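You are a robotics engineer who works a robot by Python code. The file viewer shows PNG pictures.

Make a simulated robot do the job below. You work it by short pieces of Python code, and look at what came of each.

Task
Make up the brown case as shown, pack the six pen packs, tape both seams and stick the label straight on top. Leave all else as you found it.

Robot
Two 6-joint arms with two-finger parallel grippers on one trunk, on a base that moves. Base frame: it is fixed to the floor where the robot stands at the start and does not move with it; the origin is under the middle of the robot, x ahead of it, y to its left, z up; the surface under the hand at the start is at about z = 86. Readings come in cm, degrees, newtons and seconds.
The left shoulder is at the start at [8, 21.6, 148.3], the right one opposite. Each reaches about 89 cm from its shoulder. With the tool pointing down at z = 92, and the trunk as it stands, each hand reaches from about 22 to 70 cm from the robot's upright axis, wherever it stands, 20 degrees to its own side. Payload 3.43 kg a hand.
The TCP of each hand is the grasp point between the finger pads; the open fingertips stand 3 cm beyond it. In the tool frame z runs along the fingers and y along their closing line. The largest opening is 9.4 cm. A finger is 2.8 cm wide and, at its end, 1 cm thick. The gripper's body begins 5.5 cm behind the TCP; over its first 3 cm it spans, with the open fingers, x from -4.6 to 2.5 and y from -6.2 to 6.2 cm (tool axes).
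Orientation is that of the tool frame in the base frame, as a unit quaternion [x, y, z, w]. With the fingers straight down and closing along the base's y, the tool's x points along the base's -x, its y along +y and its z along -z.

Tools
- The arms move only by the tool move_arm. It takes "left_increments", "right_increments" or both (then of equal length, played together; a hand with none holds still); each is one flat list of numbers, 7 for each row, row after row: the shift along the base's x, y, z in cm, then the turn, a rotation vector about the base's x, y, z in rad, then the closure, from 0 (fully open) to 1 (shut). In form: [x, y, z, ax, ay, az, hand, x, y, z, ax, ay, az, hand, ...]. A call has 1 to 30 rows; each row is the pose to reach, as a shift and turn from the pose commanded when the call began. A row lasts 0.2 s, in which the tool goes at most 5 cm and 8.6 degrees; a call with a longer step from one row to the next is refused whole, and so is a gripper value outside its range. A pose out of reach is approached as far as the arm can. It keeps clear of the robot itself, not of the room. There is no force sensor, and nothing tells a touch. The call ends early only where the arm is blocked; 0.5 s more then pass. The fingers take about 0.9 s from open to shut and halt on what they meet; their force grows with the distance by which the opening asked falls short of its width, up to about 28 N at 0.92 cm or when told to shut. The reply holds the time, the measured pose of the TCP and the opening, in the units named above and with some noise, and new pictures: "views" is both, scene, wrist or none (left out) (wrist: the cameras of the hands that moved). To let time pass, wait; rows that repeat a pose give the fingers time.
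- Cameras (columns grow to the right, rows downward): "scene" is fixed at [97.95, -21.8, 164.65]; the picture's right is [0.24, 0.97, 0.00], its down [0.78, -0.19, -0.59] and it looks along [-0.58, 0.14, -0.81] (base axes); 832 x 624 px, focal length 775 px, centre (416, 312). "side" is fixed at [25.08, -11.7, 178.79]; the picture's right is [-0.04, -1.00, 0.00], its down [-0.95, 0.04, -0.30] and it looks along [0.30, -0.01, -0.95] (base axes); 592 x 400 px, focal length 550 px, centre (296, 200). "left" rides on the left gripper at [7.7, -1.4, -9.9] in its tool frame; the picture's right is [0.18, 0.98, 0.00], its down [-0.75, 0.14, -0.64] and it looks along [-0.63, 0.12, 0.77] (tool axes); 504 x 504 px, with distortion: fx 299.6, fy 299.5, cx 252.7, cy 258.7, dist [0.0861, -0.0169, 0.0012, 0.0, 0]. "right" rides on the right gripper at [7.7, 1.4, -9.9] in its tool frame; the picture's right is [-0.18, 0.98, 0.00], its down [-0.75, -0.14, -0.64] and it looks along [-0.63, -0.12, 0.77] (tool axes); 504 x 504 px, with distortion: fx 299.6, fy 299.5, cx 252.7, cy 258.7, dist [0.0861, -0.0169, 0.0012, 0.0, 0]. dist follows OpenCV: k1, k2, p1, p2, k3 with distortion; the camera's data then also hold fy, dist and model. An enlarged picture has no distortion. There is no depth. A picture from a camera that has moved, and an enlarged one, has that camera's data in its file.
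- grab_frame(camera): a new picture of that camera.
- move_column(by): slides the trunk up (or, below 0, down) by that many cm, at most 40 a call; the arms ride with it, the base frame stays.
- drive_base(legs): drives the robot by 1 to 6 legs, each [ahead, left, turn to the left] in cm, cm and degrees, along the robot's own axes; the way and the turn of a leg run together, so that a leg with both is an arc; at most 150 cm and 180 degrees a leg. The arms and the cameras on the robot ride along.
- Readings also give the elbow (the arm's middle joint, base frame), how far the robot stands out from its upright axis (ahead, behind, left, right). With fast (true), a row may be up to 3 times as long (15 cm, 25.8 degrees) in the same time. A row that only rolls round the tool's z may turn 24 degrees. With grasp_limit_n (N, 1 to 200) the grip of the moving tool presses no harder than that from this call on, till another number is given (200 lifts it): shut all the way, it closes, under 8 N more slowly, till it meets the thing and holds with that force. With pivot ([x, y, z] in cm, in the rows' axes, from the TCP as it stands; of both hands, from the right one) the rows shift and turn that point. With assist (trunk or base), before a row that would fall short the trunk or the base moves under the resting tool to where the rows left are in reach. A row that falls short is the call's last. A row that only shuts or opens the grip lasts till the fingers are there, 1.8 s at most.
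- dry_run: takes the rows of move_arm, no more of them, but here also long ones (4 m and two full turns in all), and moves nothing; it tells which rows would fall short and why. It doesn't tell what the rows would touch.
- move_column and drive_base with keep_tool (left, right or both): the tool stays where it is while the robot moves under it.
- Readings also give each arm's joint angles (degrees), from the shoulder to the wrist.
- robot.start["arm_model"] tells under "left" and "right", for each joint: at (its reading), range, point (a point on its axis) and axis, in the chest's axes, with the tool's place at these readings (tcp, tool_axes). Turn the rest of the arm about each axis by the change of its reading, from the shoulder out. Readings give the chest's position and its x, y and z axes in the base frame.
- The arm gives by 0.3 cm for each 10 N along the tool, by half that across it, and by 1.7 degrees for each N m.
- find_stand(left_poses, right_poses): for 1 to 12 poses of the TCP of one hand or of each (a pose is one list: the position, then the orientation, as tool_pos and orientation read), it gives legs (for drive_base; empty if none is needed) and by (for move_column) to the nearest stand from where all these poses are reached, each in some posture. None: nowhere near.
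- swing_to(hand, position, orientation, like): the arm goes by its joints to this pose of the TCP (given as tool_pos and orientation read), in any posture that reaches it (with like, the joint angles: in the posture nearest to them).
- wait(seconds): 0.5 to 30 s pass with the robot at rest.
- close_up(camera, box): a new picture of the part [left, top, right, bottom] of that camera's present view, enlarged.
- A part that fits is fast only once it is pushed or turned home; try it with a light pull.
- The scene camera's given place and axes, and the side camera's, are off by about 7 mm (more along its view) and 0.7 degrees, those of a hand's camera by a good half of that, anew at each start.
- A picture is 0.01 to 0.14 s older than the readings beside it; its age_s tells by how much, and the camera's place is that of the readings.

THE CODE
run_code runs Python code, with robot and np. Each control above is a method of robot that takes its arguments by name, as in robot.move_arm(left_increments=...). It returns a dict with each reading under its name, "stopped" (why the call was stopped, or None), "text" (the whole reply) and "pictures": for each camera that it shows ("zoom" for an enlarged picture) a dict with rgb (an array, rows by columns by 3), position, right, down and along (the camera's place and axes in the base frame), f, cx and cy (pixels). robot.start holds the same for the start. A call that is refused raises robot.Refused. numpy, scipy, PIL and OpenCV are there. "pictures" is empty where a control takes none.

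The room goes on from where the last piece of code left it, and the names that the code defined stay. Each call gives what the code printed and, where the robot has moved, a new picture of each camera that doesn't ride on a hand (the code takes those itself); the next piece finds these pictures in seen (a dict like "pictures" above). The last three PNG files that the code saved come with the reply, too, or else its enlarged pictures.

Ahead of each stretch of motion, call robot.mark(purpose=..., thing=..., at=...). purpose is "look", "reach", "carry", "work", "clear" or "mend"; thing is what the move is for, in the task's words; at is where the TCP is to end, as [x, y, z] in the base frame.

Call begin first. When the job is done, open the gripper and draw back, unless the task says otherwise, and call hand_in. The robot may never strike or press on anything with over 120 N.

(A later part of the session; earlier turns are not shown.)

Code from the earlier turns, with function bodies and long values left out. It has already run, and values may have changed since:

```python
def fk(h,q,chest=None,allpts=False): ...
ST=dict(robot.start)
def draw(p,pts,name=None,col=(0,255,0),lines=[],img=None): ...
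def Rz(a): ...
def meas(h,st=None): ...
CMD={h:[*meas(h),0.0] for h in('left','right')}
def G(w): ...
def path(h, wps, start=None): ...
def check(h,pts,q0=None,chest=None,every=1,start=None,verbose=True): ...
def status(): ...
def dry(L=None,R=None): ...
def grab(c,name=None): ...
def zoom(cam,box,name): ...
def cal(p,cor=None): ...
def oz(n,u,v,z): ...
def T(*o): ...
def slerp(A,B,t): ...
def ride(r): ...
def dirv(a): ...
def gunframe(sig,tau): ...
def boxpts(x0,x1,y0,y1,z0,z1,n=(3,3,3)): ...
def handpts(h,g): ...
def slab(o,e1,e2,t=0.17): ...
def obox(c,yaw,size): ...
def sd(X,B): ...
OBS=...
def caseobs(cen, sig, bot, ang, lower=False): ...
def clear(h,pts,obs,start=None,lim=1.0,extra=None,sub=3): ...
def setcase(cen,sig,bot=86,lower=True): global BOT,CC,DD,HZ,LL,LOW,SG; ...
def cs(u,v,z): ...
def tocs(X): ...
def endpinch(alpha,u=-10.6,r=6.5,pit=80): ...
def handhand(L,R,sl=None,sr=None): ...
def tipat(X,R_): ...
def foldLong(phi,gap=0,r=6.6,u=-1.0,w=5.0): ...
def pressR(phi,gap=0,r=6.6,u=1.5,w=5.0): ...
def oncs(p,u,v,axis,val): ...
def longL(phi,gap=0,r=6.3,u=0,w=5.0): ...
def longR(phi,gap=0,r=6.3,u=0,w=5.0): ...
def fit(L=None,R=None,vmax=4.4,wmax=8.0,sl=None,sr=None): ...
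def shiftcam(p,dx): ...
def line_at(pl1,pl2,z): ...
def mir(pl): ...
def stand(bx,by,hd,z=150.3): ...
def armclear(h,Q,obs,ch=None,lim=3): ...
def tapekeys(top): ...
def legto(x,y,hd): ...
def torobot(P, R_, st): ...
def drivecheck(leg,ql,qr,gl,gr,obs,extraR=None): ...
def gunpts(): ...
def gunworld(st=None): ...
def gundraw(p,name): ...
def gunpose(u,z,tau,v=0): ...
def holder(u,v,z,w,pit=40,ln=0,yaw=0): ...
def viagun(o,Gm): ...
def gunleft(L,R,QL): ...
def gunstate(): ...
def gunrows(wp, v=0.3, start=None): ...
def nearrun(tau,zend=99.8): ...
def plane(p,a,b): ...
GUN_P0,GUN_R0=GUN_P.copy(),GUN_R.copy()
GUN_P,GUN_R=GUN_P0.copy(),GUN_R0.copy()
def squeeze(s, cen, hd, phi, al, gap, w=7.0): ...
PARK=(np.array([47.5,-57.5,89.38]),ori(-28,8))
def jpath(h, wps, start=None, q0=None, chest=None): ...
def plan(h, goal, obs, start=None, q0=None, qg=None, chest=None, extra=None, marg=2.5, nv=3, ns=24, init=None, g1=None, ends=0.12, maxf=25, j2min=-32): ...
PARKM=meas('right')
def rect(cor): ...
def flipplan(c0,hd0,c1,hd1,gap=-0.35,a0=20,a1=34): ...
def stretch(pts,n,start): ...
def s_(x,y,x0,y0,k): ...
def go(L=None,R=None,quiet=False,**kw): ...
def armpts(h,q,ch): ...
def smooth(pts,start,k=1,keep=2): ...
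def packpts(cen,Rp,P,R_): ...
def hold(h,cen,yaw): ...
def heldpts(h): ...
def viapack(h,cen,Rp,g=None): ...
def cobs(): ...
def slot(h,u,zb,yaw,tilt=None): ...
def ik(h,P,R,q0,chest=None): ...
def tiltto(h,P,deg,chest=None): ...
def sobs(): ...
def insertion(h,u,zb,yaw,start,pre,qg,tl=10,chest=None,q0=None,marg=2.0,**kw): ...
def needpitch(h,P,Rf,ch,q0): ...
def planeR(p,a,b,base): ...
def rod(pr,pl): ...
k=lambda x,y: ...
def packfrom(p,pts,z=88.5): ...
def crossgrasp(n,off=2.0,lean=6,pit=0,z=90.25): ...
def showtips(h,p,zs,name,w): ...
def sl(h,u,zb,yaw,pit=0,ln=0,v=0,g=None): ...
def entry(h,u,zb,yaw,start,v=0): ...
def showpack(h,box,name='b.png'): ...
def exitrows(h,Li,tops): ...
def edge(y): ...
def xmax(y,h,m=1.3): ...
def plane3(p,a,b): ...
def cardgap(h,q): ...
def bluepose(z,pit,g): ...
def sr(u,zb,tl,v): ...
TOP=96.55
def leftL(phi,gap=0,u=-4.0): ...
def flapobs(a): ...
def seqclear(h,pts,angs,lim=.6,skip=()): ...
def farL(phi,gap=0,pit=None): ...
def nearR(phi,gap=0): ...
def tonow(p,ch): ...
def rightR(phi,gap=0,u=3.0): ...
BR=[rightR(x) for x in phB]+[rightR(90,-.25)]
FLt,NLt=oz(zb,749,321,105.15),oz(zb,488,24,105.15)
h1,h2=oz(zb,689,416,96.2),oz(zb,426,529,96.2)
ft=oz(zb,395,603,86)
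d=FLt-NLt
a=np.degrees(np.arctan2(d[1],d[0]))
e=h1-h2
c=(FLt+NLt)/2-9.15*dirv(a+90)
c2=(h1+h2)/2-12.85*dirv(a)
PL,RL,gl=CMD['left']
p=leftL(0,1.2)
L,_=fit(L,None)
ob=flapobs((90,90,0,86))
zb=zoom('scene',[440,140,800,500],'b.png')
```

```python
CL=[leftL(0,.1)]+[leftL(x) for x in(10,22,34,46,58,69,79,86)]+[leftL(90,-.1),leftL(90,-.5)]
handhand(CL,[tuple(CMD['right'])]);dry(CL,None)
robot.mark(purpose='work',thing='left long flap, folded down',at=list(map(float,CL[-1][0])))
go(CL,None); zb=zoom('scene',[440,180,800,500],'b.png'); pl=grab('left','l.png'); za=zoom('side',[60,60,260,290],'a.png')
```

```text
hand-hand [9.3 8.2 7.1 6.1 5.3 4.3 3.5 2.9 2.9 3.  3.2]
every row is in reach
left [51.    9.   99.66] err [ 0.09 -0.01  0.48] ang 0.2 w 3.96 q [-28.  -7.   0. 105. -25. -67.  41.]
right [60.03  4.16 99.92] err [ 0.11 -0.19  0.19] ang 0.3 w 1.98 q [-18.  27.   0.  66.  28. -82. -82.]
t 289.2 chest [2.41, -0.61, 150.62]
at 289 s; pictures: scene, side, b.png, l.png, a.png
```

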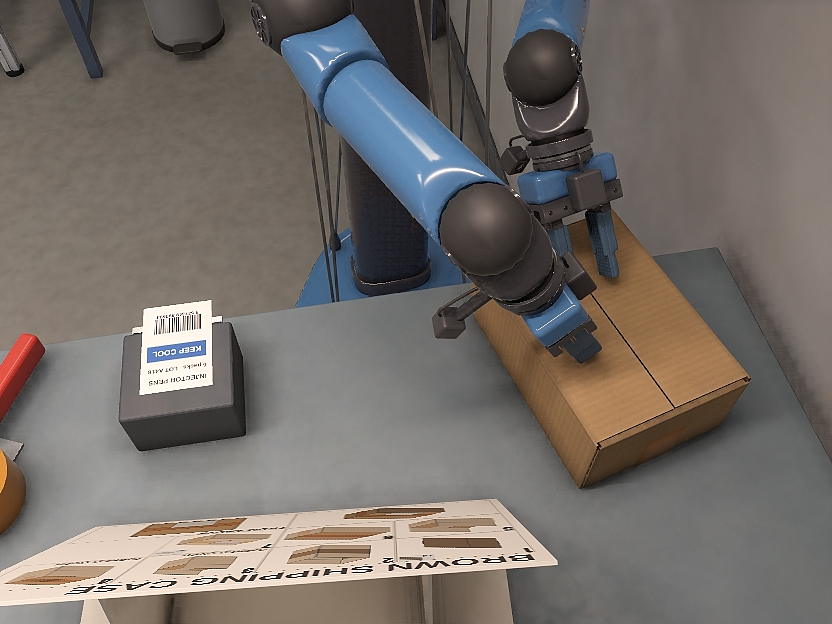

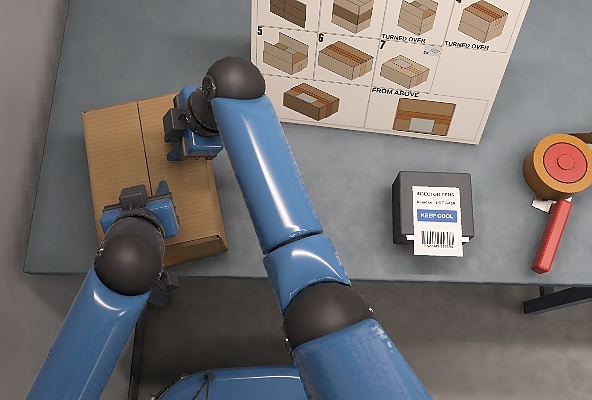

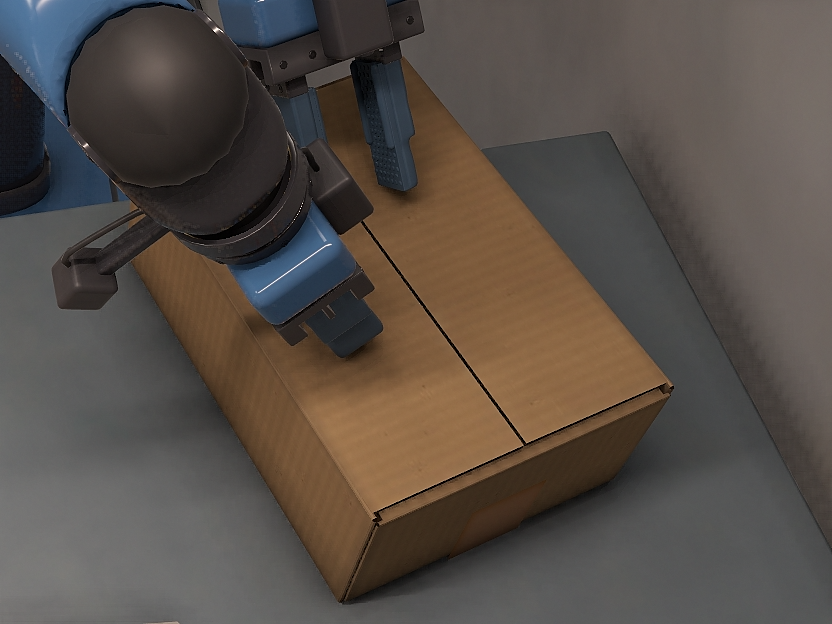

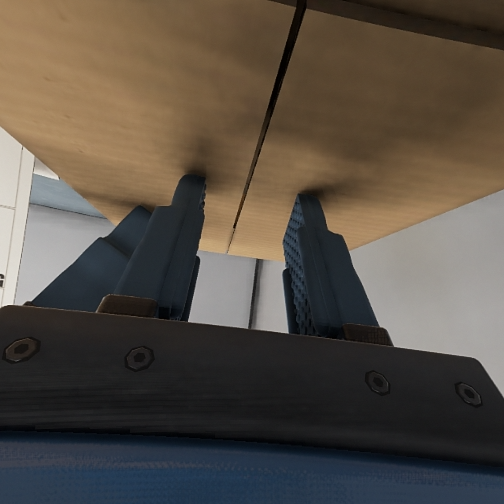

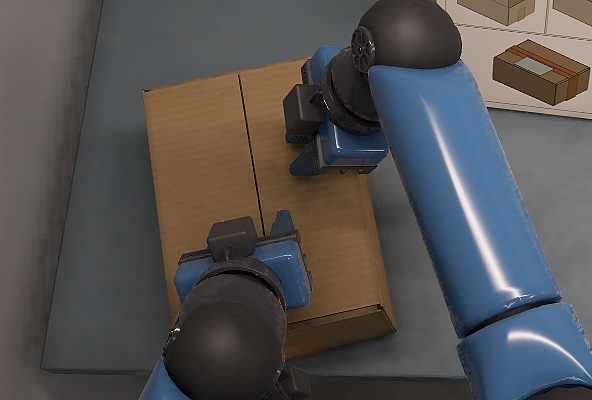

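```python
def lowobs():
    o=dict(OBS);o['case']=obox((*CC[:2],91.3),SG,(26.7,18.8,10.6));return o
PR,RR,gr=CMD['right'];pre=[(PR+[0,-.8,2.2],RR,gr)]
ob=lowobs();ob['lefthand']=obox((44,8,110),10,(20,12,24))
R=smooth(pre+plan('right',(PARK[0]+[-.4,.2,6.5],PARK[1],G(5.4)),ob,start=pre[-1],qg=[46,15,0,80,3,-85,-19],marg=3),CMD['right'])
QR=check('right',R);clear('right',R,lowobs(),lim=2);dry(None,R)
robot.mark(purpose='reach',thing='tape gun',at=list(map(float,PARK[0])))
go(None,R); pr=grab('right','r.png')
Rg=PARKM[1]@GUN_R;og=PARKM[0]+PARKM[1]@GUN_P0
ln=[(og+Rg@[a0,b,1.5],og+Rg@[a1,b,1.5]) for a0,a1,b in((-29.6,-16.6,1.8),(-29.6,-16.6,4.4))]
draw(cal(pr),[],'r.png',lines=ln); za=zoom('side',[60,60,260,290],'a.png'); zb=zoom('scene',[440,180,800,500],'b.png')
```

```text
plan right rows 17 short of margin {}
right n 18 step 4.1 7.5 bad [] 
  min [-16.  16.   0.  71.   2. -98. -80.] max [ 45.  26.   0.  89.  28. -85. -17.] end [ 45.  20.   0.  73.   2. -86. -17.]
   right ('tip', 'case') {0: 0.3}
   right ('finger', 'case') {0: 2.0}
   right ('tip', 'gun') {17: 1.1}
every row is in reach
left [50.99  8.95 99.66] err [ 0.08 -0.06  0.48] ang 0.3 w 3.96 q [-28.  -7.   0. 105. -25. -67.  41.]
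right [ 47.26 -57.59  95.63] err [ 0.16 -0.29 -0.25] ang 0.3 w 5.43 q [ 45.  21.   0.  72.   2. -85. -17.]
t 293.8 chest [2.38, -0.65, 150.62]
at 294 s; pictures: scene, side, r.png, a.png, b.png
```

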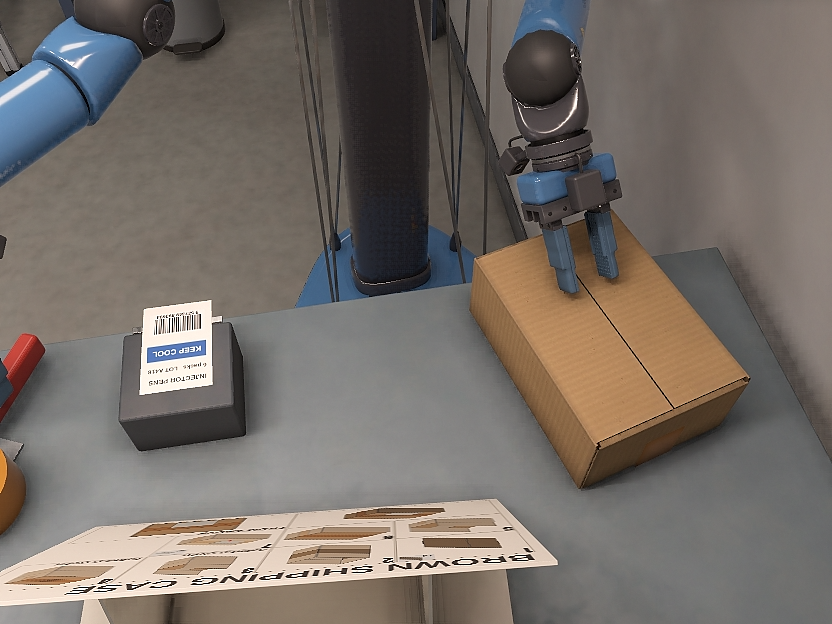

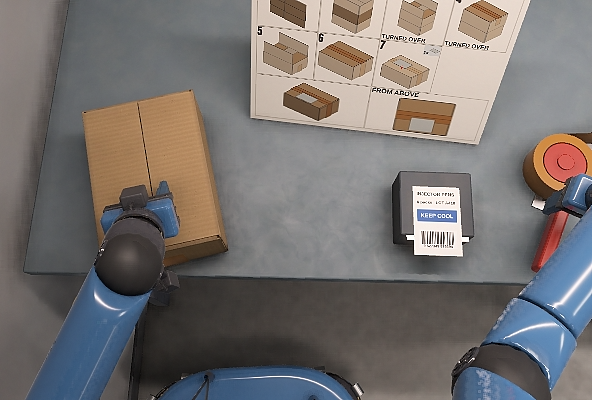

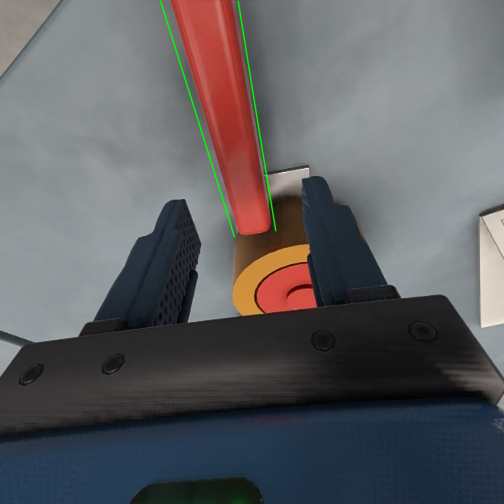

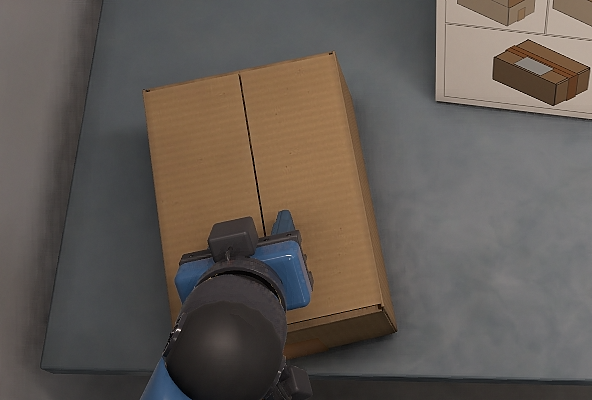

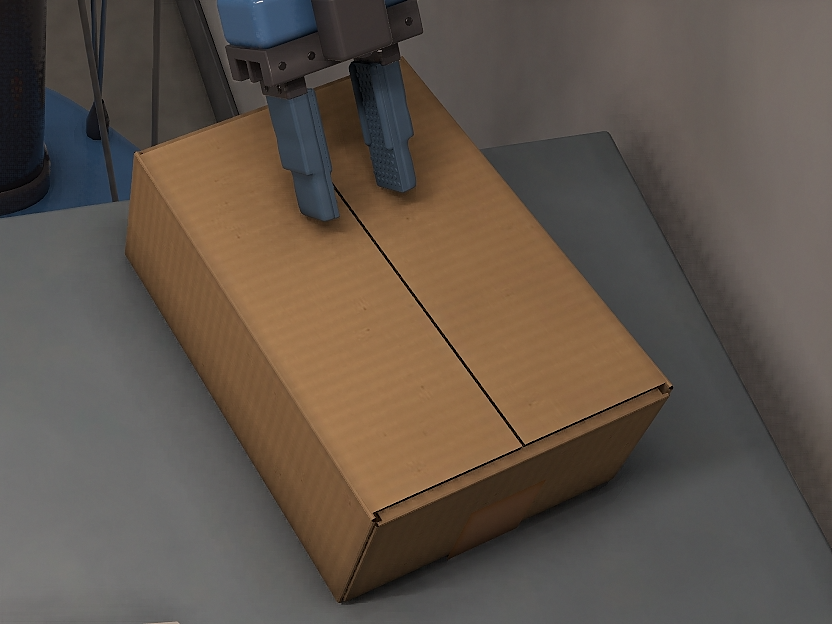

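```python
R=path('right',[(PARK[0]+[-.1,0,1.6],None,None,2),(PARK[0]+[-.05,-.05,.2],None,None,2)])
go(None,R,quiet=True); go(None,[(*CMD['right'][:2],1.0)])
P_,R_=meas('right');GUN_P=R_.T@(og-P_);GUN_P[1]=GUN_P0[1];GUN_R=GUN_R0.copy();print(GUN_P,GUN_P0);OBS.pop('gun')
FL_,FR_,NR_=T((za,144,90),(zb,674,386)),T((za,333,52),(zb,370,517)),T((za,383,305),(zb,136,153));print(FL_,FR_,NR_,T((za,239,75),(zb,524,444)))
d=FR_[0]-NR_[0];a=np.degrees(np.arctan2(d[1],d[0]));c=(FL_[0]+NR_[0])/2;print(c,a,oz(za,262,235,96.5),oz(zb,335,187,96.5))
setcase(c[:2],a,lower=False);print(tocs(oz(za,262,235,96.5)),tocs(T((za,239,75),(zb,524,444))[0]))
DZT=-8.8
def run2(tau=55):
    return gunrows([(13.4,99.8+DZT,0,0),(13.4,105.0+DZT,0,5),(13.35,105.7+DZT,1,1),(13.15,106.2+DZT,2,1),(12.7,106.35+DZT,4,1),(11.5,106.35+DZT,8,2),(2.5,106.35+DZT,13,7),(-11.2,106.1+DZT,42,9),(-13.5,106.3+DZT,50,2),(-14.9,105.3+DZT,56,2),(-14.6,104+DZT,57,1),(-13.8,103.3+DZT,57,1),(-13.8,99.9+DZT,56,4),(-14.15,99.8+DZT,31,6)],v=.15)
for st,zc in(((10.5,-9.5,13.6),141.8),((9.5,-8,10),141.8),((9,-6,6),141.8),((8,-4,3),139)):
    ch=stand(*st,zc);print(st,zc);RR_=[gunpose(15.5,99.8+DZT,0)]+run2();Q=check('right',RR_,q0=[-8,40,0,50,80,-80,95],chest=ch,start=RR_[0]);print('   first',Q[0].round())
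    armclear('right',Q,OBS,ch);tail=np.array([np.vstack([gunpts()['handle']])@r.T+p for p,r,g in RR_]).reshape(-1,3);tr=(tail-ch[0]*[1,1,0])@ch[1]
    rods=np.r_[np.linspace([9.3,11.9,86],[4,11.1,125],20),np.linspace([11.3,3.4,86],[3.4,-1.5,125],20)];print('   tail-rod',round(np.linalg.norm(tr[:,None]-rods[None],axis=2).min(),1))
    check('left',[tuple(CMD['left']),holder(-2.5,7,TOP-.5,.3,35,33)],chest=ch,start=CMD['left'])
clear('right',RR_,OBS,start=RR_[0],lim=3,extra=gunpts())
```

```text
left [50.99  8.95 99.66] err [ 0.08 -0.06  0.48] ang 0.2 w 3.96 q [-28.  -7.   0. 105. -25. -67.  41.]
right [ 47.57 -57.84  89.58] err [ 0.12 -0.29 -0.  ] ang 0.3 w 2.64 q [ 45.  24.   0.  56.   3. -72. -18.]
t 296.3 chest [2.38, -0.65, 150.62]
[-19.6   -3.09   3.42] [-19.55  -3.09   3.48]
(array([67.89, 21.13, 96.42]), [0.07, 0.07]) (array([71.11,  3.06, 96.4 ]), [0.12, 0.12]) (array([45.85, -1.61, 96.27]), [0.06, 0.06]) (array([69.12, 12.15, 96.31]), [0.0, 0.0])
[56.87  9.76 96.35] 10.474348792988629 [52.8   9.33 96.5 ] [51.19  8.65 96.5 ]
[-4.08  0.31 96.5 ] [12.48  0.12 96.31]
(10.5, -9.5, 13.6) 141.8
right n 43 step 2.7 4.2 bad [] 
  min [-51. -36.   0.  45.  64. -81.  41.] max [ -7.  44.   0. 138.  82. -31. 110.] end [-30. -25.   0. 130.  71. -57.  82.]
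   first [ -7.  44.   0.  45.  82. -79.  90.]
   arm right {('fore', 'card'): {0: 1.6}, ('fore', 'strut'): {0: 2.2}}
   tail-rod 5.7
left n 2 step 7.9 33.2 bad [(1, 0.0, 56)] 
  min [-29. -14.   0. 118. -16. -87. -18.] max [ 11.  -7.   0. 127.  40. -77.  24.] end [ 11.  -7.   0. 118.  40. -87. -18.]
(9.5, -8, 10) 141.8
right n 43 step 2.7 4.2 bad [] 
  min [-45. -36.   0.  32.  68. -82.  40.] max [ -9.  50.   0. 138.  83. -40. 108.] end [-28. -22.   0. 128.  73. -62.  81.]
   first [ -9.  50.   0.  32.  83. -80.  84.]
   arm right {('fore', 'card'): {0: 1.6}, ('fore', 'strut'): {0: 2.2}}
   tail-rod 5.8
left n 2 step 7.9 33.2 bad [(1, 0.0, 57)] 
  min [-28. -14.   0. 120. -18. -85. -17.] max [ 13.  -8.   0. 127.  40. -77.  27.] end [ 13.  -8.   0. 120.  40. -85. -17.]
(9, -6, 6) 141.8
right n 43 step 2.7 4.2 bad [] 
  min [-40. -35.   0.  12.  72. -83.  39.] max [-12.  60.   0. 137.  84. -49. 107.] end [-26. -21.   0. 127.  75. -67.  80.]
   first [-12.  60.   0.  12.  84. -80.  74.]
   arm right {('fore', 'card'): {0: 1.9}, ('fore', 'strut'): {0: 2.5}}
   tail-rod 5.6
left n 2 step 7.9 33.2 bad [(1, 0.0, 59)] 
  min [-28. -14.   0. 122. -21. -84. -15.] max [ 15. -11.   0. 128.  39. -79.  30.] end [ 15. -11.   0. 122.  39. -84. -15.]
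(8, -4, 3) 139
right n 43 step 2.7 4.2 bad [(0, 0.6, 37)] 
  min [-33. -34.   0.  12.  73. -86.  44.] max [-13.  63.   0. 141.  83. -60. 110.] end [-23. -18.   0. 130.  75. -74.  84.]
   first [-13.  63.   0.  12.  83. -82.  76.]
   arm right {('fore', 'card'): {0: 2.2}, ('fore', 'strut'): {0: 2.8}}
   tail-rod 6.6
left n 2 step 7.9 33.2 bad [(1, 0.0, 59)] 
  min [-29. -12.   0. 127. -22. -86. -10.] max [ 14. -11.   0. 131.  37. -85.  31.] end [ 14. -11.   0. 127.  37. -86. -10.]
   right ('wrist', 'card') {0: 0.8, 1: 1.4, 2: 2.9}
   right ('wrist', 'strut') {0: 1.1, 1: 1.8}
at 296 s; pictures: scene, side
```

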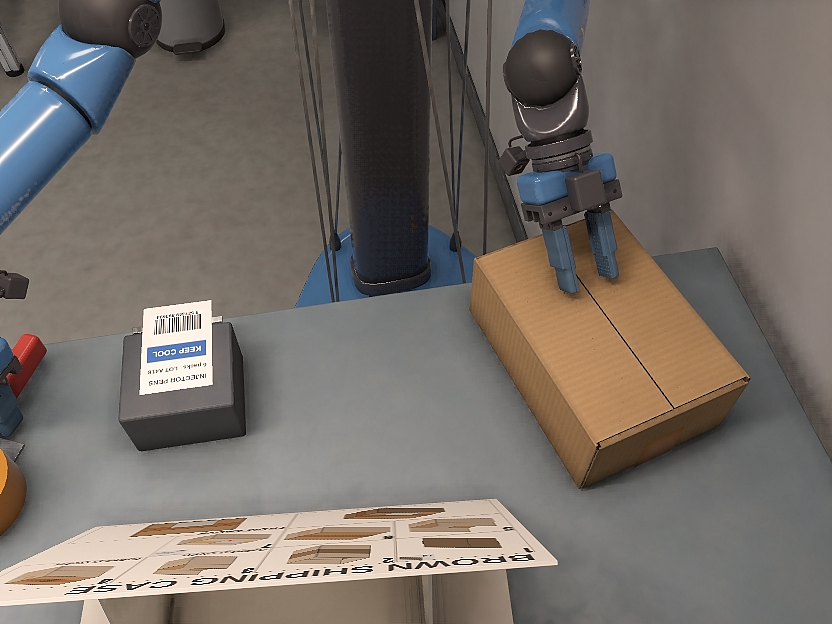

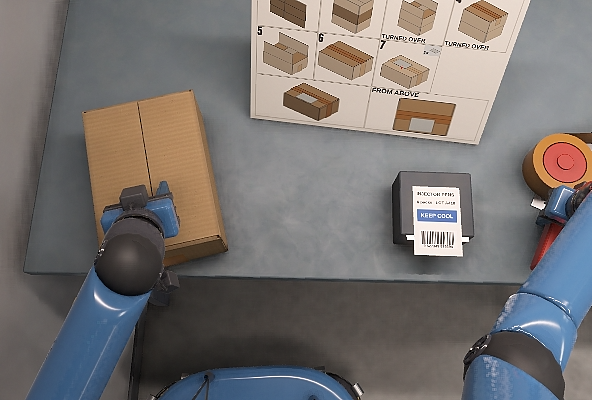

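```python
DZT=-8.85;TOP=96.5
STT=(10,-8.5,12);chT=stand(*STT,141.8)
gp=gunpose(16.3,100.5,10,.2);qg,e=ik('right',gp[0],gp[1],[-8,30,0,80,80,-80,100],chT);print(qg.round(),e);goal=tonow(gp,chT);print(goal[0])
PR,RR,_=CMD['right'];pre=[(PR+[0,0,1.5],RR,1.0),(PR+[0,.3,5],RR,1.0)]
ob=lowobs();ob['lefthand']=obox((44,8,110),10,(22,14,26))
A=plan('right',goal,ob,start=pre[-1],qg=qg,extra=gunpts(),g1=G(2.6),marg=4,maxf=35)
R=smooth(pre+A,CMD['right']);QR=check('right',R);clear('right',R,lowobs(),lim=3,extra=gunpts());dry(None,R);print(np.round([r[0] for r in R],0).tolist())
leg=legto(*STT);print(leg);drivecheck(leg,np.array(ST['left_joint angles']),QR[-1],G(4),G(2.6),{k:v for k,v in lowobs().items() if k in('card','strut','disp')},extraR=gunpts())
ql=np.array(ST['left_joint angles']);gunleft([tuple(CMD['left'])],[R[-1],gp],[ql])
```

```text
[ -9.  40.   0.  70.  78. -82. 101.] 4.1017351312474875e-14
[ 67.83   7.12 129.5 ]
plan right rows 28 short of margin {}
right n 30 step 4.1 7.4 bad [] 
  min [ -9.  22.   0.  49.   2. -97. -17.] max [ 51.  45.   0.  89.  91. -77. 101.] end [ -9.  40.   0.  70.  78. -82. 101.]
   right ('tip', 'table') {0: 1.1}
   right ('roller', 'table') {0: 1.1}
   right ('roll', 'table') {0: 1.1}
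   right ('blade', 'table') {0: 1.1}
   right ('plate', 'table') {0: 0.9, 1: 3.0}
   right ('handle', 'table') {0: 2.1}
   right ('roll', 'card') {12: 2.5}
   right ('roll', 'strut') {12: 2.7}
every row is in reach
[[47.0, -57.0, 92.0], [48.0, -57.0, 94.0], [49.0, -57.0, 96.0], [50.0, -57.0, 97.0], [52.0, -57.0, 99.0], [54.0, -57.0, 101.0], [55.0, -57.0, 104.0], [57.0, -56.0, 107.0], [59.0, -55.0, 110.0], [61.0, -54.0, 113.0], [63.0, -51.0, 116.0], [65.0, -49.0, 118.0], [67.0, -46.0, 120.0], [69.0, -42.0, 122.0], [70.0, -39.0, 124.0], [71.0, -35.0, 126.0], [71.0, -32.0, 127.0], [72.0, -28.0, 128.0], [72.0, -24.0, 129.0], [71.0, -20.0, 130.0], [71.0, -16.0, 131.0], [70.0, -12.0, 131.0], [68.0, -8.0, 132.0], [67.0, -4.0, 132.0], [66.0, -0.0, 132.0], [65.0, 2.0, 131.0], [66.0, 4.0, 131.0], [66.0, 5.0, 130.0], [67.0, 6.0, 130.0], [68.0, 7.0, 130.0]]
[6.8221036747711, -8.647273032816646, 11.5]
   left clear
   right clear
   ends 10.0 -8.5 12.0 [55.64 10.67 99.54] [ 72.53  12.24 129.44]
   gun-lefthand [16.  18.2] 
   gun-leftarm [23. 26.]
at 296 s; pictures: scene, side
```

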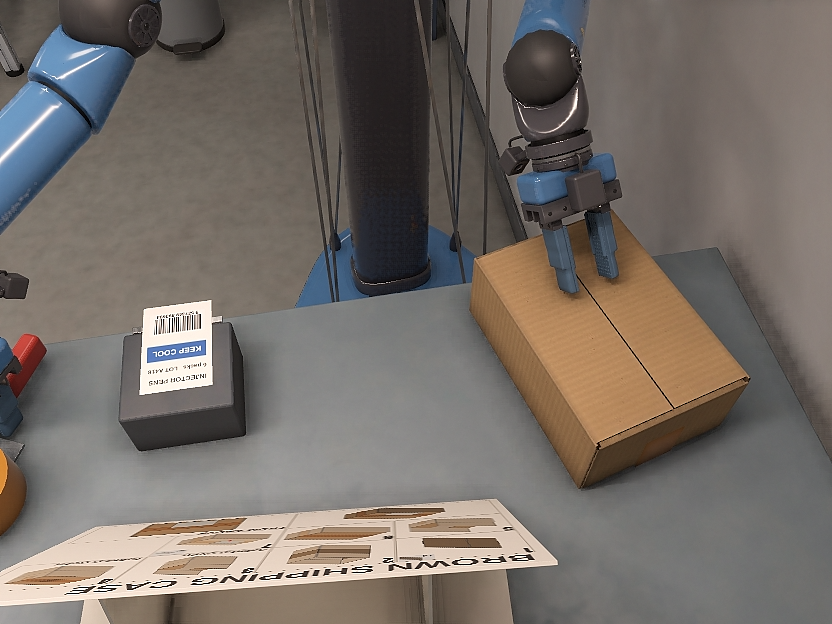

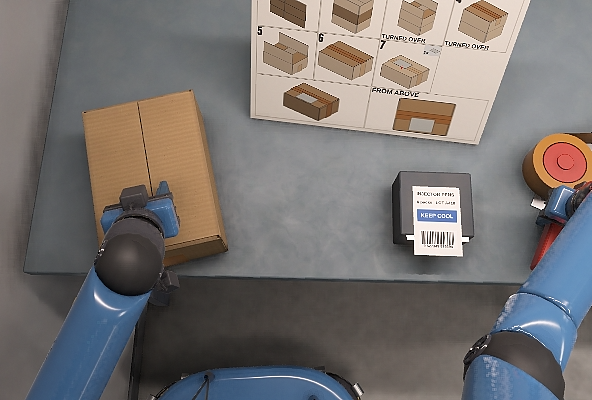

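```python
ob['cardroom']=obox((84,-30,100),-9.5,(20,50,45))
A=plan('right',goal,ob,start=pre[-1],qg=qg,extra=gunpts(),g1=G(2.6),marg=3,maxf=30,init=[[42,5,0,105,15,-100,10],[20,10,0,108,50,-100,55],[0,25,0,92,72,-88,88]])
R=smooth(pre+A,CMD['right']);QR=check('right',R);clear('right',R[2:],lowobs(),start=R[1],lim=4,extra=gunpts());dry(None,R);print(np.round([r[0] for r in R],0).tolist())
gunleft([tuple(CMD['left'])],R,[ql])
```

```text
plan right rows 19 short of margin {}
right n 21 step 4.1 6.3 bad [] 
  min [  -9.   10.    0.   63.    2. -108.  -17.] max [ 45.  40.   0. 100.  78. -77. 101.] end [ -9.  40.   0.  70.  78. -82. 101.]
   right ('handle', 'disp') {1: 3.6, 2: 3.2, 3: 3.8}
   right ('handle', 'label') {1: 4.0, 2: 3.4}
   right ('plate', 'disp') {2: 2.8, 3: 2.9, 4: 3.2, 5: 2.8, 6: 3.6}
   right ('tip', 'disp') {2: 2.9, 3: 2.9, 4: 3.9}
   right ('roll', 'card') {2: 3.8, 3: 3.8}
   right ('roll', 'disp') {2: 3.3, 3: 3.4, 4: 3.1, 5: 2.9, 6: 3.5}
   right ('plate', 'label') {2: 3.8, 3: 3.6, 4: 3.5}
   right ('tip', 'label') {3: 3.5, 4: 3.9}
   right ('roll', 'label') {4: 3.9, 5: 3.9}
   right ('blade', 'card') {4: 4.0, 5: 3.5, 6: 3.9}
   right ('roller', 'card') {5: 2.8, 6: 2.8, 7: 3.3, 8: 3.7}
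   right ('plate', 'card') {5: 3.8, 6: 3.9}
every row is in reach
[[47.0, -57.0, 92.0], [48.0, -56.0, 94.0], [48.0, -53.0, 96.0], [49.0, -50.0, 97.0], [49.0, -46.0, 98.0], [50.0, -42.0, 100.0], [50.0, -38.0, 101.0], [51.0, -35.0, 103.0], [52.0, -31.0, 105.0], [53.0, -28.0, 106.0], [54.0, -24.0, 108.0], [55.0, -21.0, 110.0], [56.0, -17.0, 112.0], [57.0, -14.0, 113.0], [59.0, -10.0, 115.0], [60.0, -7.0, 117.0], [62.0, -4.0, 120.0], [63.0, -1.0, 122.0], [65.0, 2.0, 124.0], [66.0, 4.0, 127.0], [68.0, 7.0, 130.0]]
   gun-lefthand [51.8 50.3 47.4 43.9 40.6 37.1 33.4 29.4 25.9 22.8 19.9 17.7 15.8 14.7 15.1 15.2 15.8 15.4 14.5 15.2 16. ] 
   gun-leftarm [52. 51. 48. 44. 41. 38. 34. 31. 27. 23. 21. 18. 16. 15. 15. 16. 18. 19. 21. 22. 23.]
at 296 s; pictures: scene, side
```

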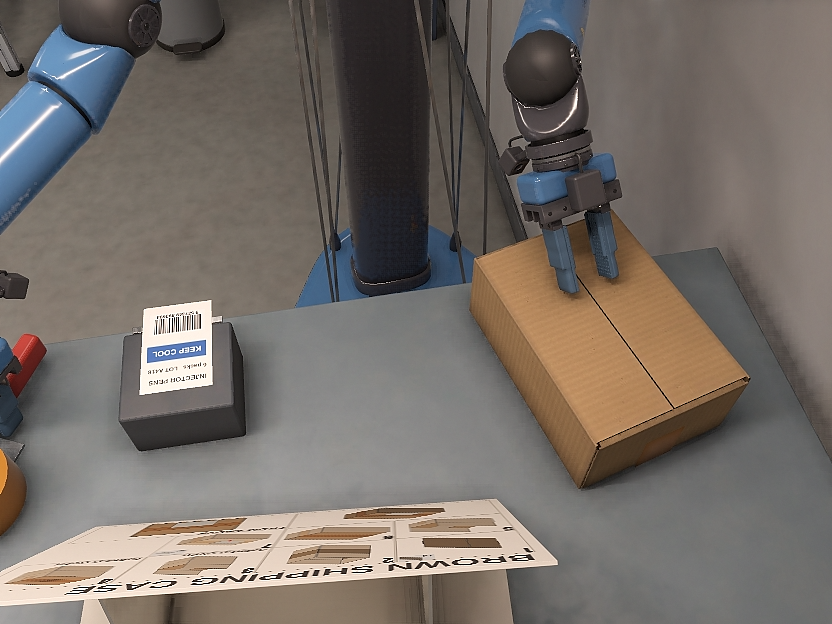

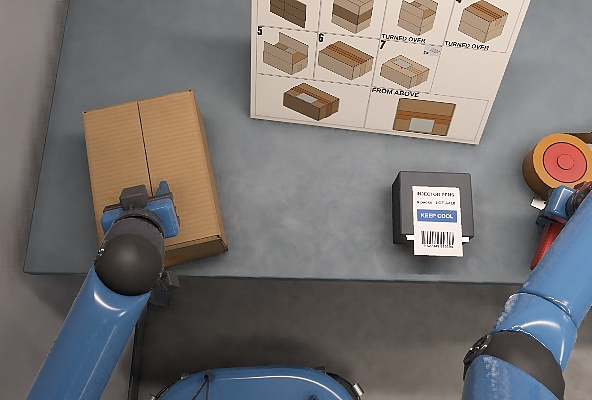

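```python
status()
print(len(R))
```

```text
left [50.99  8.95 99.66] err [ 0.08 -0.06  0.48] ang 0.2 w 3.96 q [-28.  -7.   0. 105. -25. -67.  41.]
right [ 47.57 -57.84  89.58] err [ 0.12 -0.29 -0.  ] ang 0.3 w 2.64 q [ 45.  24.   0.  56.   3. -72. -18.]
t 296.3 chest [2.38, -0.65, 150.62]
21
at 296 s; pictures: none, as the robot has not moved
```

```python
ps=grab('scene','scene.png');pd=grab('side','side.png')
check('right',R);dry(R=R)
for p in R[::2]:print(p[0].round(1))
print(CMD['left'])
```

```text
right n 21 step 4.1 6.3 bad [] 
  min [  -9.   10.    0.   63.    2. -108.  -17.] max [ 45.  40.   0. 100.  78. -77. 101.] end [ -9.  40.   0.  70.  78. -82. 101.]
every row is in reach
[ 47.4 -57.5  91.6]
[ 48.2 -53.4  95.7]
[ 49.3 -45.9  98.4]
[ 50.2 -38.4 101.4]
[ 51.6 -31.1 104.7]
[ 53.7 -24.  108. ]
[ 56.1 -17.1 111.6]
[ 58.8 -10.5 115.4]
[ 61.7  -4.2 119.6]
[ 64.9   1.6 124.4]
[ 67.8   7.1 129.5]
[array([50.91,  9.01, 99.18]), array([[-0.75, -0.18,  0.63],
       [-0.14,  0.98,  0.11],
       [-0.64,  0.  , -0.77]]), 0.574468085106383]
at 296 s; pictures: scene, side, scene.png, side.png
```

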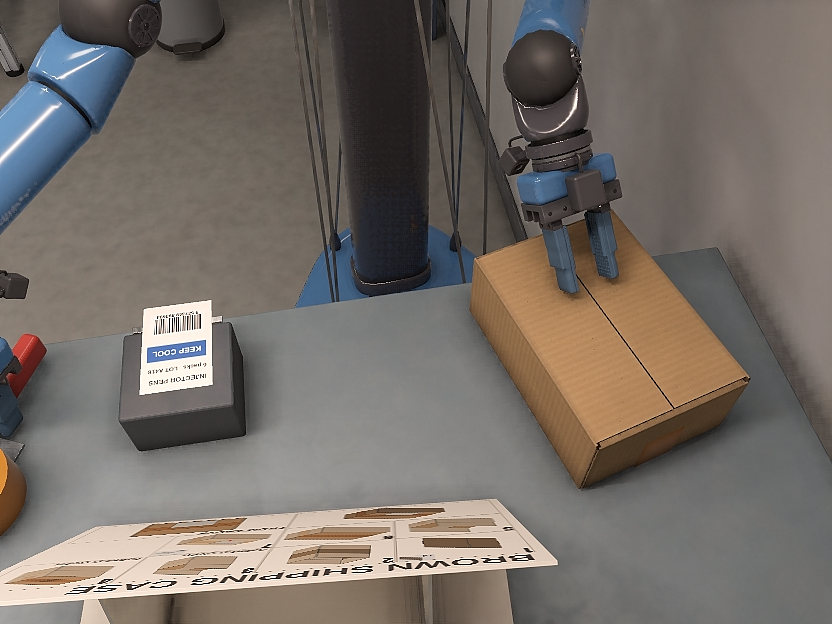

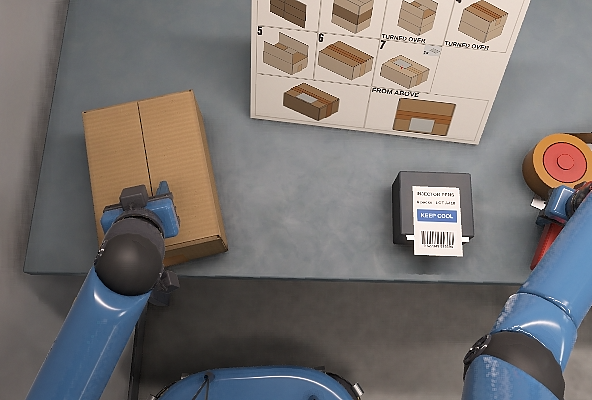

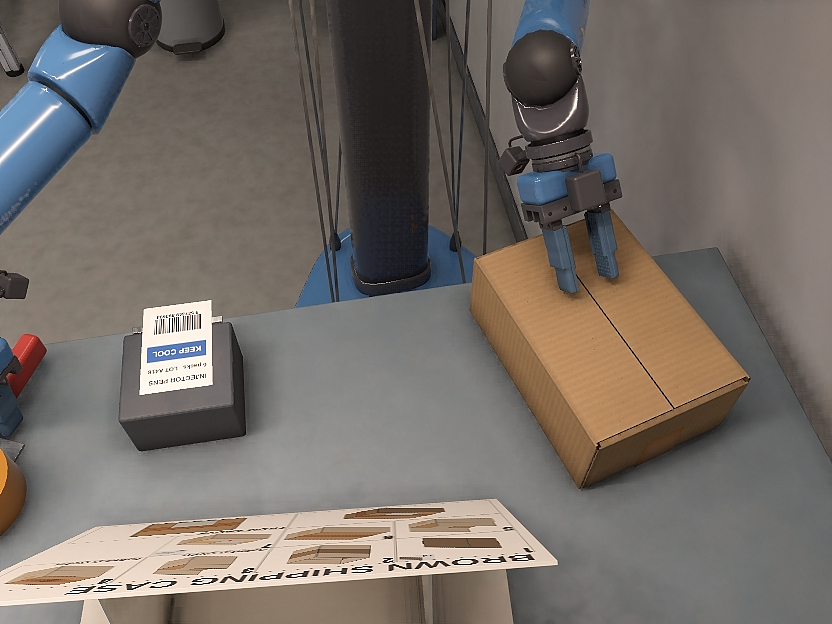

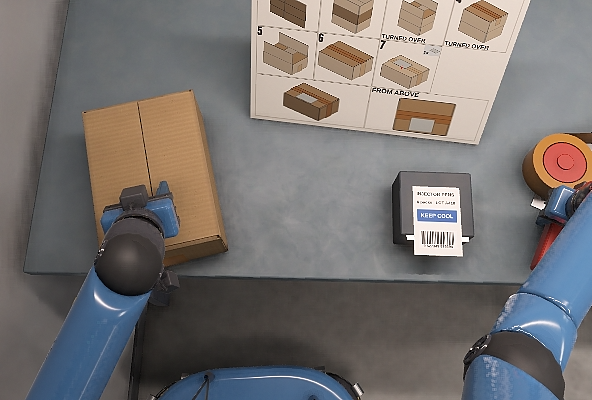

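```python
zc=zoom('side',[250,0,520,150],'card.png');zl=zoom('side',[380,160,490,270],'label.png');zl2=zoom('scene',[110,285,260,455],'label2.png')
```

```text
at 296 s; pictures: card.png, label.png, label2.png
```

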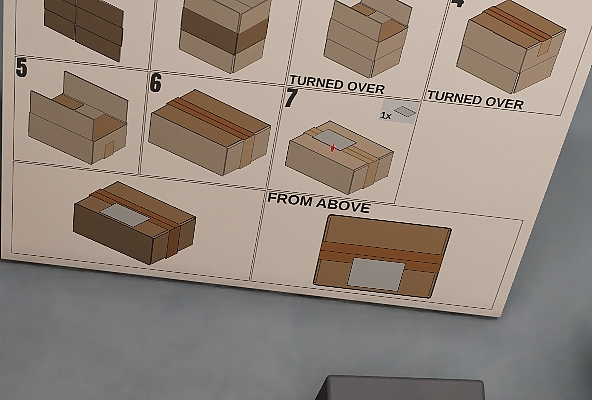

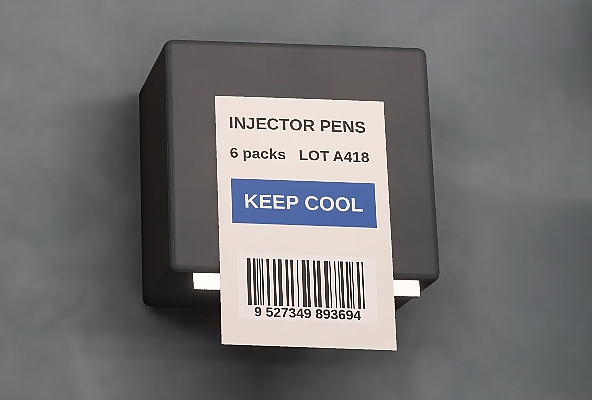

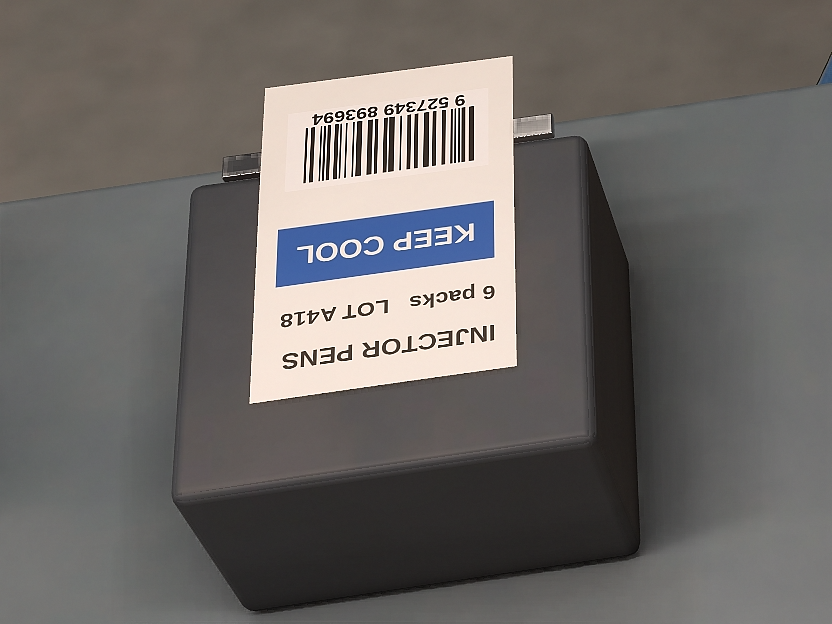

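```python
robot.mark(purpose='carry',thing='tape gun',at=[float(x) for x in R[-1][0]])
go(R=R)
ps=grab('scene','scene.png');gundraw(ps,'gd.png')
print(legto(10,-8.5,12))
```

```text
left [51.    8.95 99.67] err [ 0.09 -0.06  0.49] ang 0.2 w 3.96 q [-28.  -7.   0. 106. -25. -67.  41.]
right [ 67.91   6.87 129.57] err [ 0.08 -0.25  0.07] ang 0.3 w 2.63 q [ -8.  40.   0.  70.  78. -82. 101.]
t 301.0 chest [2.45, -0.59, 150.62]
[6.8221036747711, -8.647273032816646, 11.5]
at 301 s; pictures: scene, side, scene.png, gd.png
```

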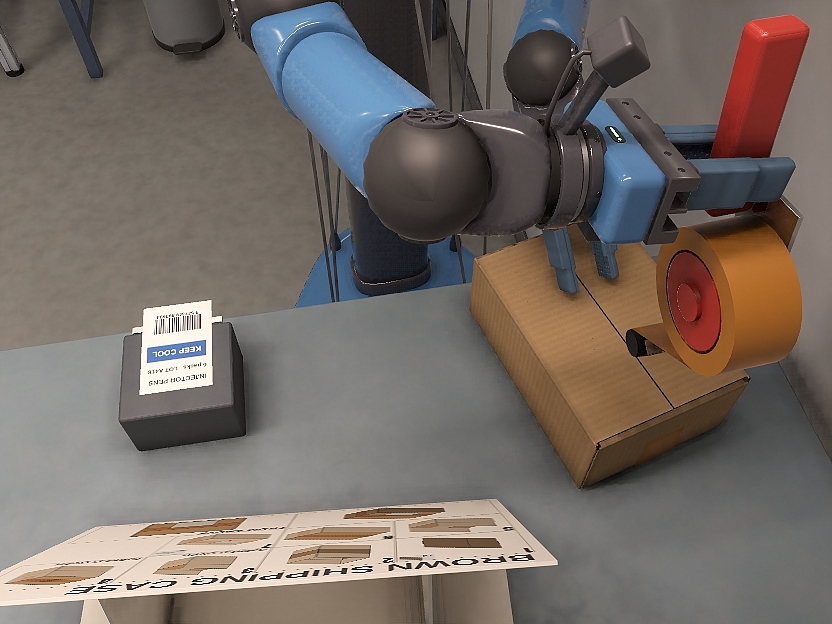

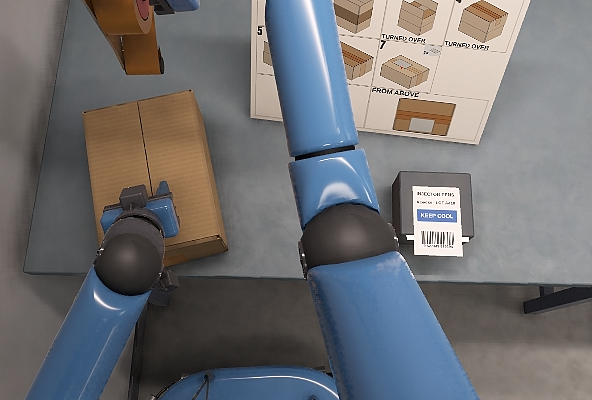

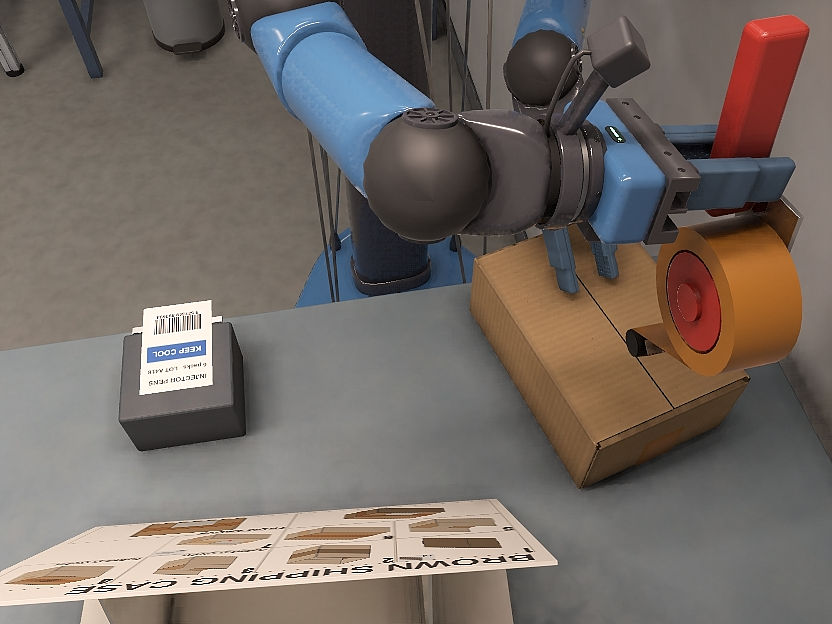

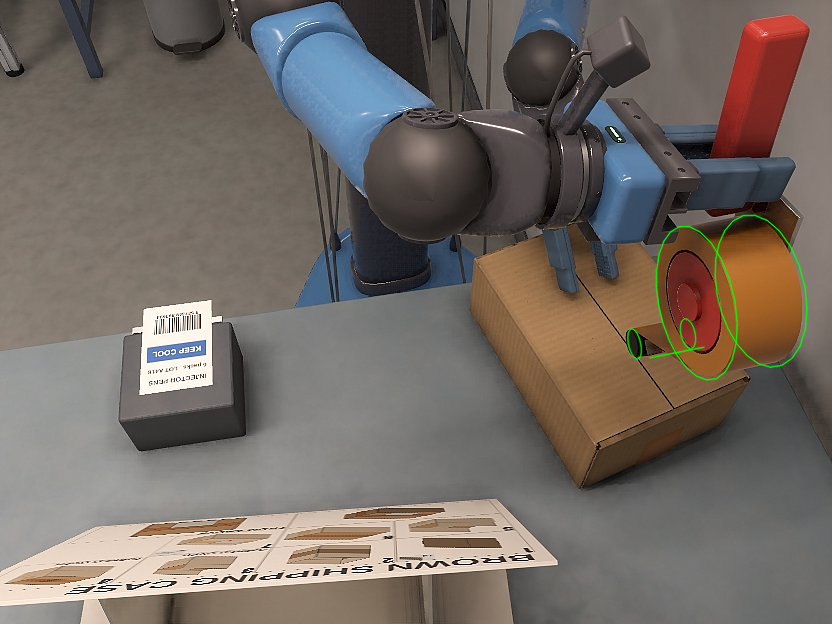

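```python
z1=zoom('scene',[600,190,830,400],'z1.png');gundraw(z1,'z1.png')
z2=zoom('side',[80,0,230,100],'z2.png');gundraw(z2,'z2.png')
pr=grab('right','r.png');gundraw(pr,'r.png')
```

```text
at 301 s; pictures: z1.png, z2.png, r.png
```

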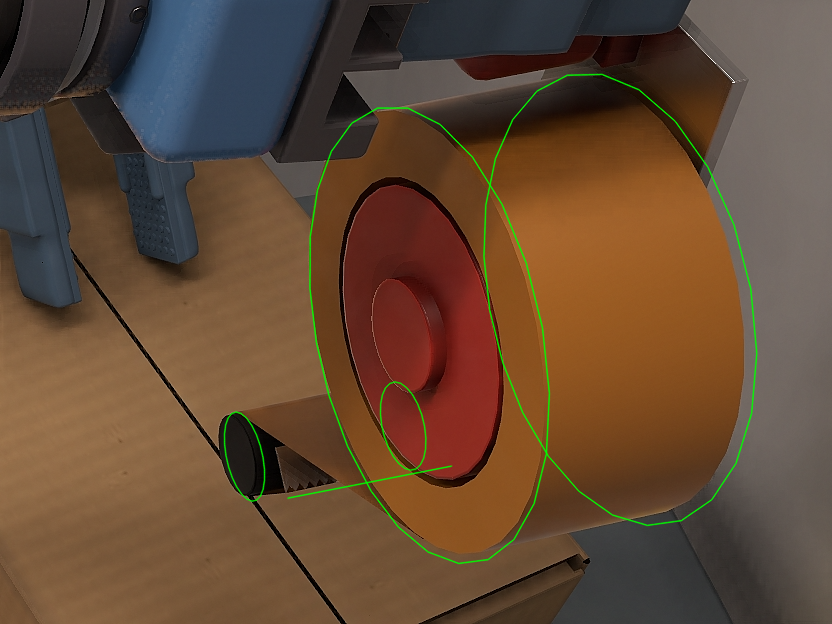

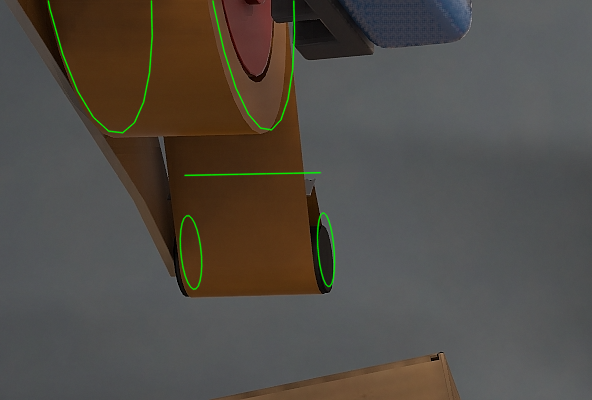

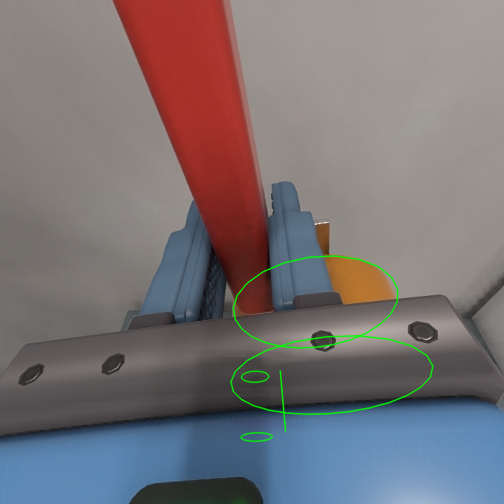

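```python
print(ST['robot x, y, heading'],xmax(-8.5,12))
```

```text
[2.29, -0.66, 0.5] 26.93584457589077
at 301 s; pictures: none, as the robot has not moved
```

```python
leg=legto(10,-8.5,12)
x,y,h=ST['robot x, y, heading'];z=ST['chest position'][2];n=10
qr=np.array(ST['right_joint angles'],float);ql=np.array(ST['left_joint angles'],float)
PR=[];obs=lowobs()
for i in range(n+4):
    if i<n:
        d=Rz(h+leg[2]/n/2)@[leg[0]/n,leg[1]/n,0];x+=d[0];y+=d[1];h+=leg[2]/n
    else: z-=2.2
    ch=stand(x,y,h,z);P,R_=fk('right',qr,ch)[:2];PR.append((P,R_,1.0))
    ql,e=ik('left',*CMD['left'][:2],ql,ch)
    p=fk('right',qr,ch,True)[2];X=np.r_[np.linspace(p[3],p[4],4),np.linspace(p[4],p[5],8)]
    print(i,tocs(P+R_@GUN_P).round(1),'card',round(min(sd(X,obs['card']).min(),sd(X,obs['strut']).min())-4.4,1),'left',ql.round(),round(e,2))
clear('right',PR,obs,extra=gunpts(),lim=2)
```

```text
0 [ 11.3  -3.9 109.3] card 20.8 left [-28.  -8.   0. 106. -25. -66.  40.] 0.0
1 [ 11.9  -3.6 109.3] card 20.3 left [-28.  -9.   0. 106. -24. -66.  39.] 0.0
2 [ 12.5  -3.2 109.3] card 19.8 left [-28.  -9.   0. 107. -24. -65.  38.] 0.0
3 [ 13.   -2.8 109.3] card 19.3 left [-28. -10.   0. 108. -23. -65.  37.] 0.0
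4 [ 13.6  -2.4 109.3] card 18.8 left [-29. -11.   0. 109. -23. -64.  36.] 0.0
5 [ 14.2  -1.9 109.3] card 18.4 left [-29. -12.   0. 110. -22. -64.  35.] 0.0
6 [ 14.7  -1.5 109.3] card 18.0 left [-29. -13.   0. 110. -21. -63.  34.] 0.0
7 [ 15.3  -1.  109.3] card 17.6 left [-29. -14.   0. 111. -21. -63.  33.] 0.0
8 [ 15.8  -0.6 109.3] card 17.2 left [-29. -15.   0. 112. -20. -62.  32.] 0.0
9 [ 16.3  -0.1 109.3] card 16.9 left [-29. -16.   0. 113. -20. -62.  31.] 0.0
10 [ 16.3  -0.1 107.1] card 15.0 left [-29. -15.   0. 116. -19. -65.  30.] 0.0
11 [ 16.3  -0.1 104.9] card 13.1 left [-29. -15.   0. 120. -18. -69.  28.] 0.0
12 [ 16.3  -0.1 102.7] card 11.2 left [-29. -14.   0. 123. -18. -73.  27.] 0.0
13 [ 16.3  -0.1 100.5] card 9.5 left [-29. -14.   0. 127. -18. -77.  26.] 0.0
   right clear
at 301 s; pictures: none, as the robot has not moved
```

```python
LC=list(CMD['left'])
robot.mark(purpose='carry',thing='tape gun',at=[float(x) for x in PR[-1][0]])
r=robot.drive_base(legs=[leg],keep_tool='left');ride(r);print(r['text'][:300]);CMD['left']=list(LC);status();print(ST['robot x, y, heading']);gunstate()
```

```text
time_s: 303.6
left_tool_pos: [50.99, 8.95, 99.73]
left_orientation: [-0.085, 0.935, 0.032, 0.344]
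left_grip_width: 3.97
left_joint angles: [-29.5, -15.7, 0.0, 113.1, -20.1, -61.9, 31.6]
left_elbow: [7.3, 16.31, 114.79]
right_tool_pos: [72.67, 12.08, 129.51]
right_orientation: [0.438, 0.615, 0.468, -
left [50.99  8.95 99.73] err [ 0.08 -0.06  0.55] ang 0.4 w 3.97 q [-30. -16.   0. 113. -20. -62.  32.]
right [ 72.67  12.08 129.51] err [0. 0. 0.] ang 0.0 w 2.63 q [ -8.  40.   0.  70.  78. -82. 101.]
t 303.6 chest [10.02, -8.61, 150.72]
[10.44, -8.87, 12.0]
roller [ 16.37  -0.   109.39] cmd [ 16.37  -0.   109.39] defl [0. 0. 0.] dang [0. 0. 0.] w 2.63
at 304 s; pictures: scene, side
```

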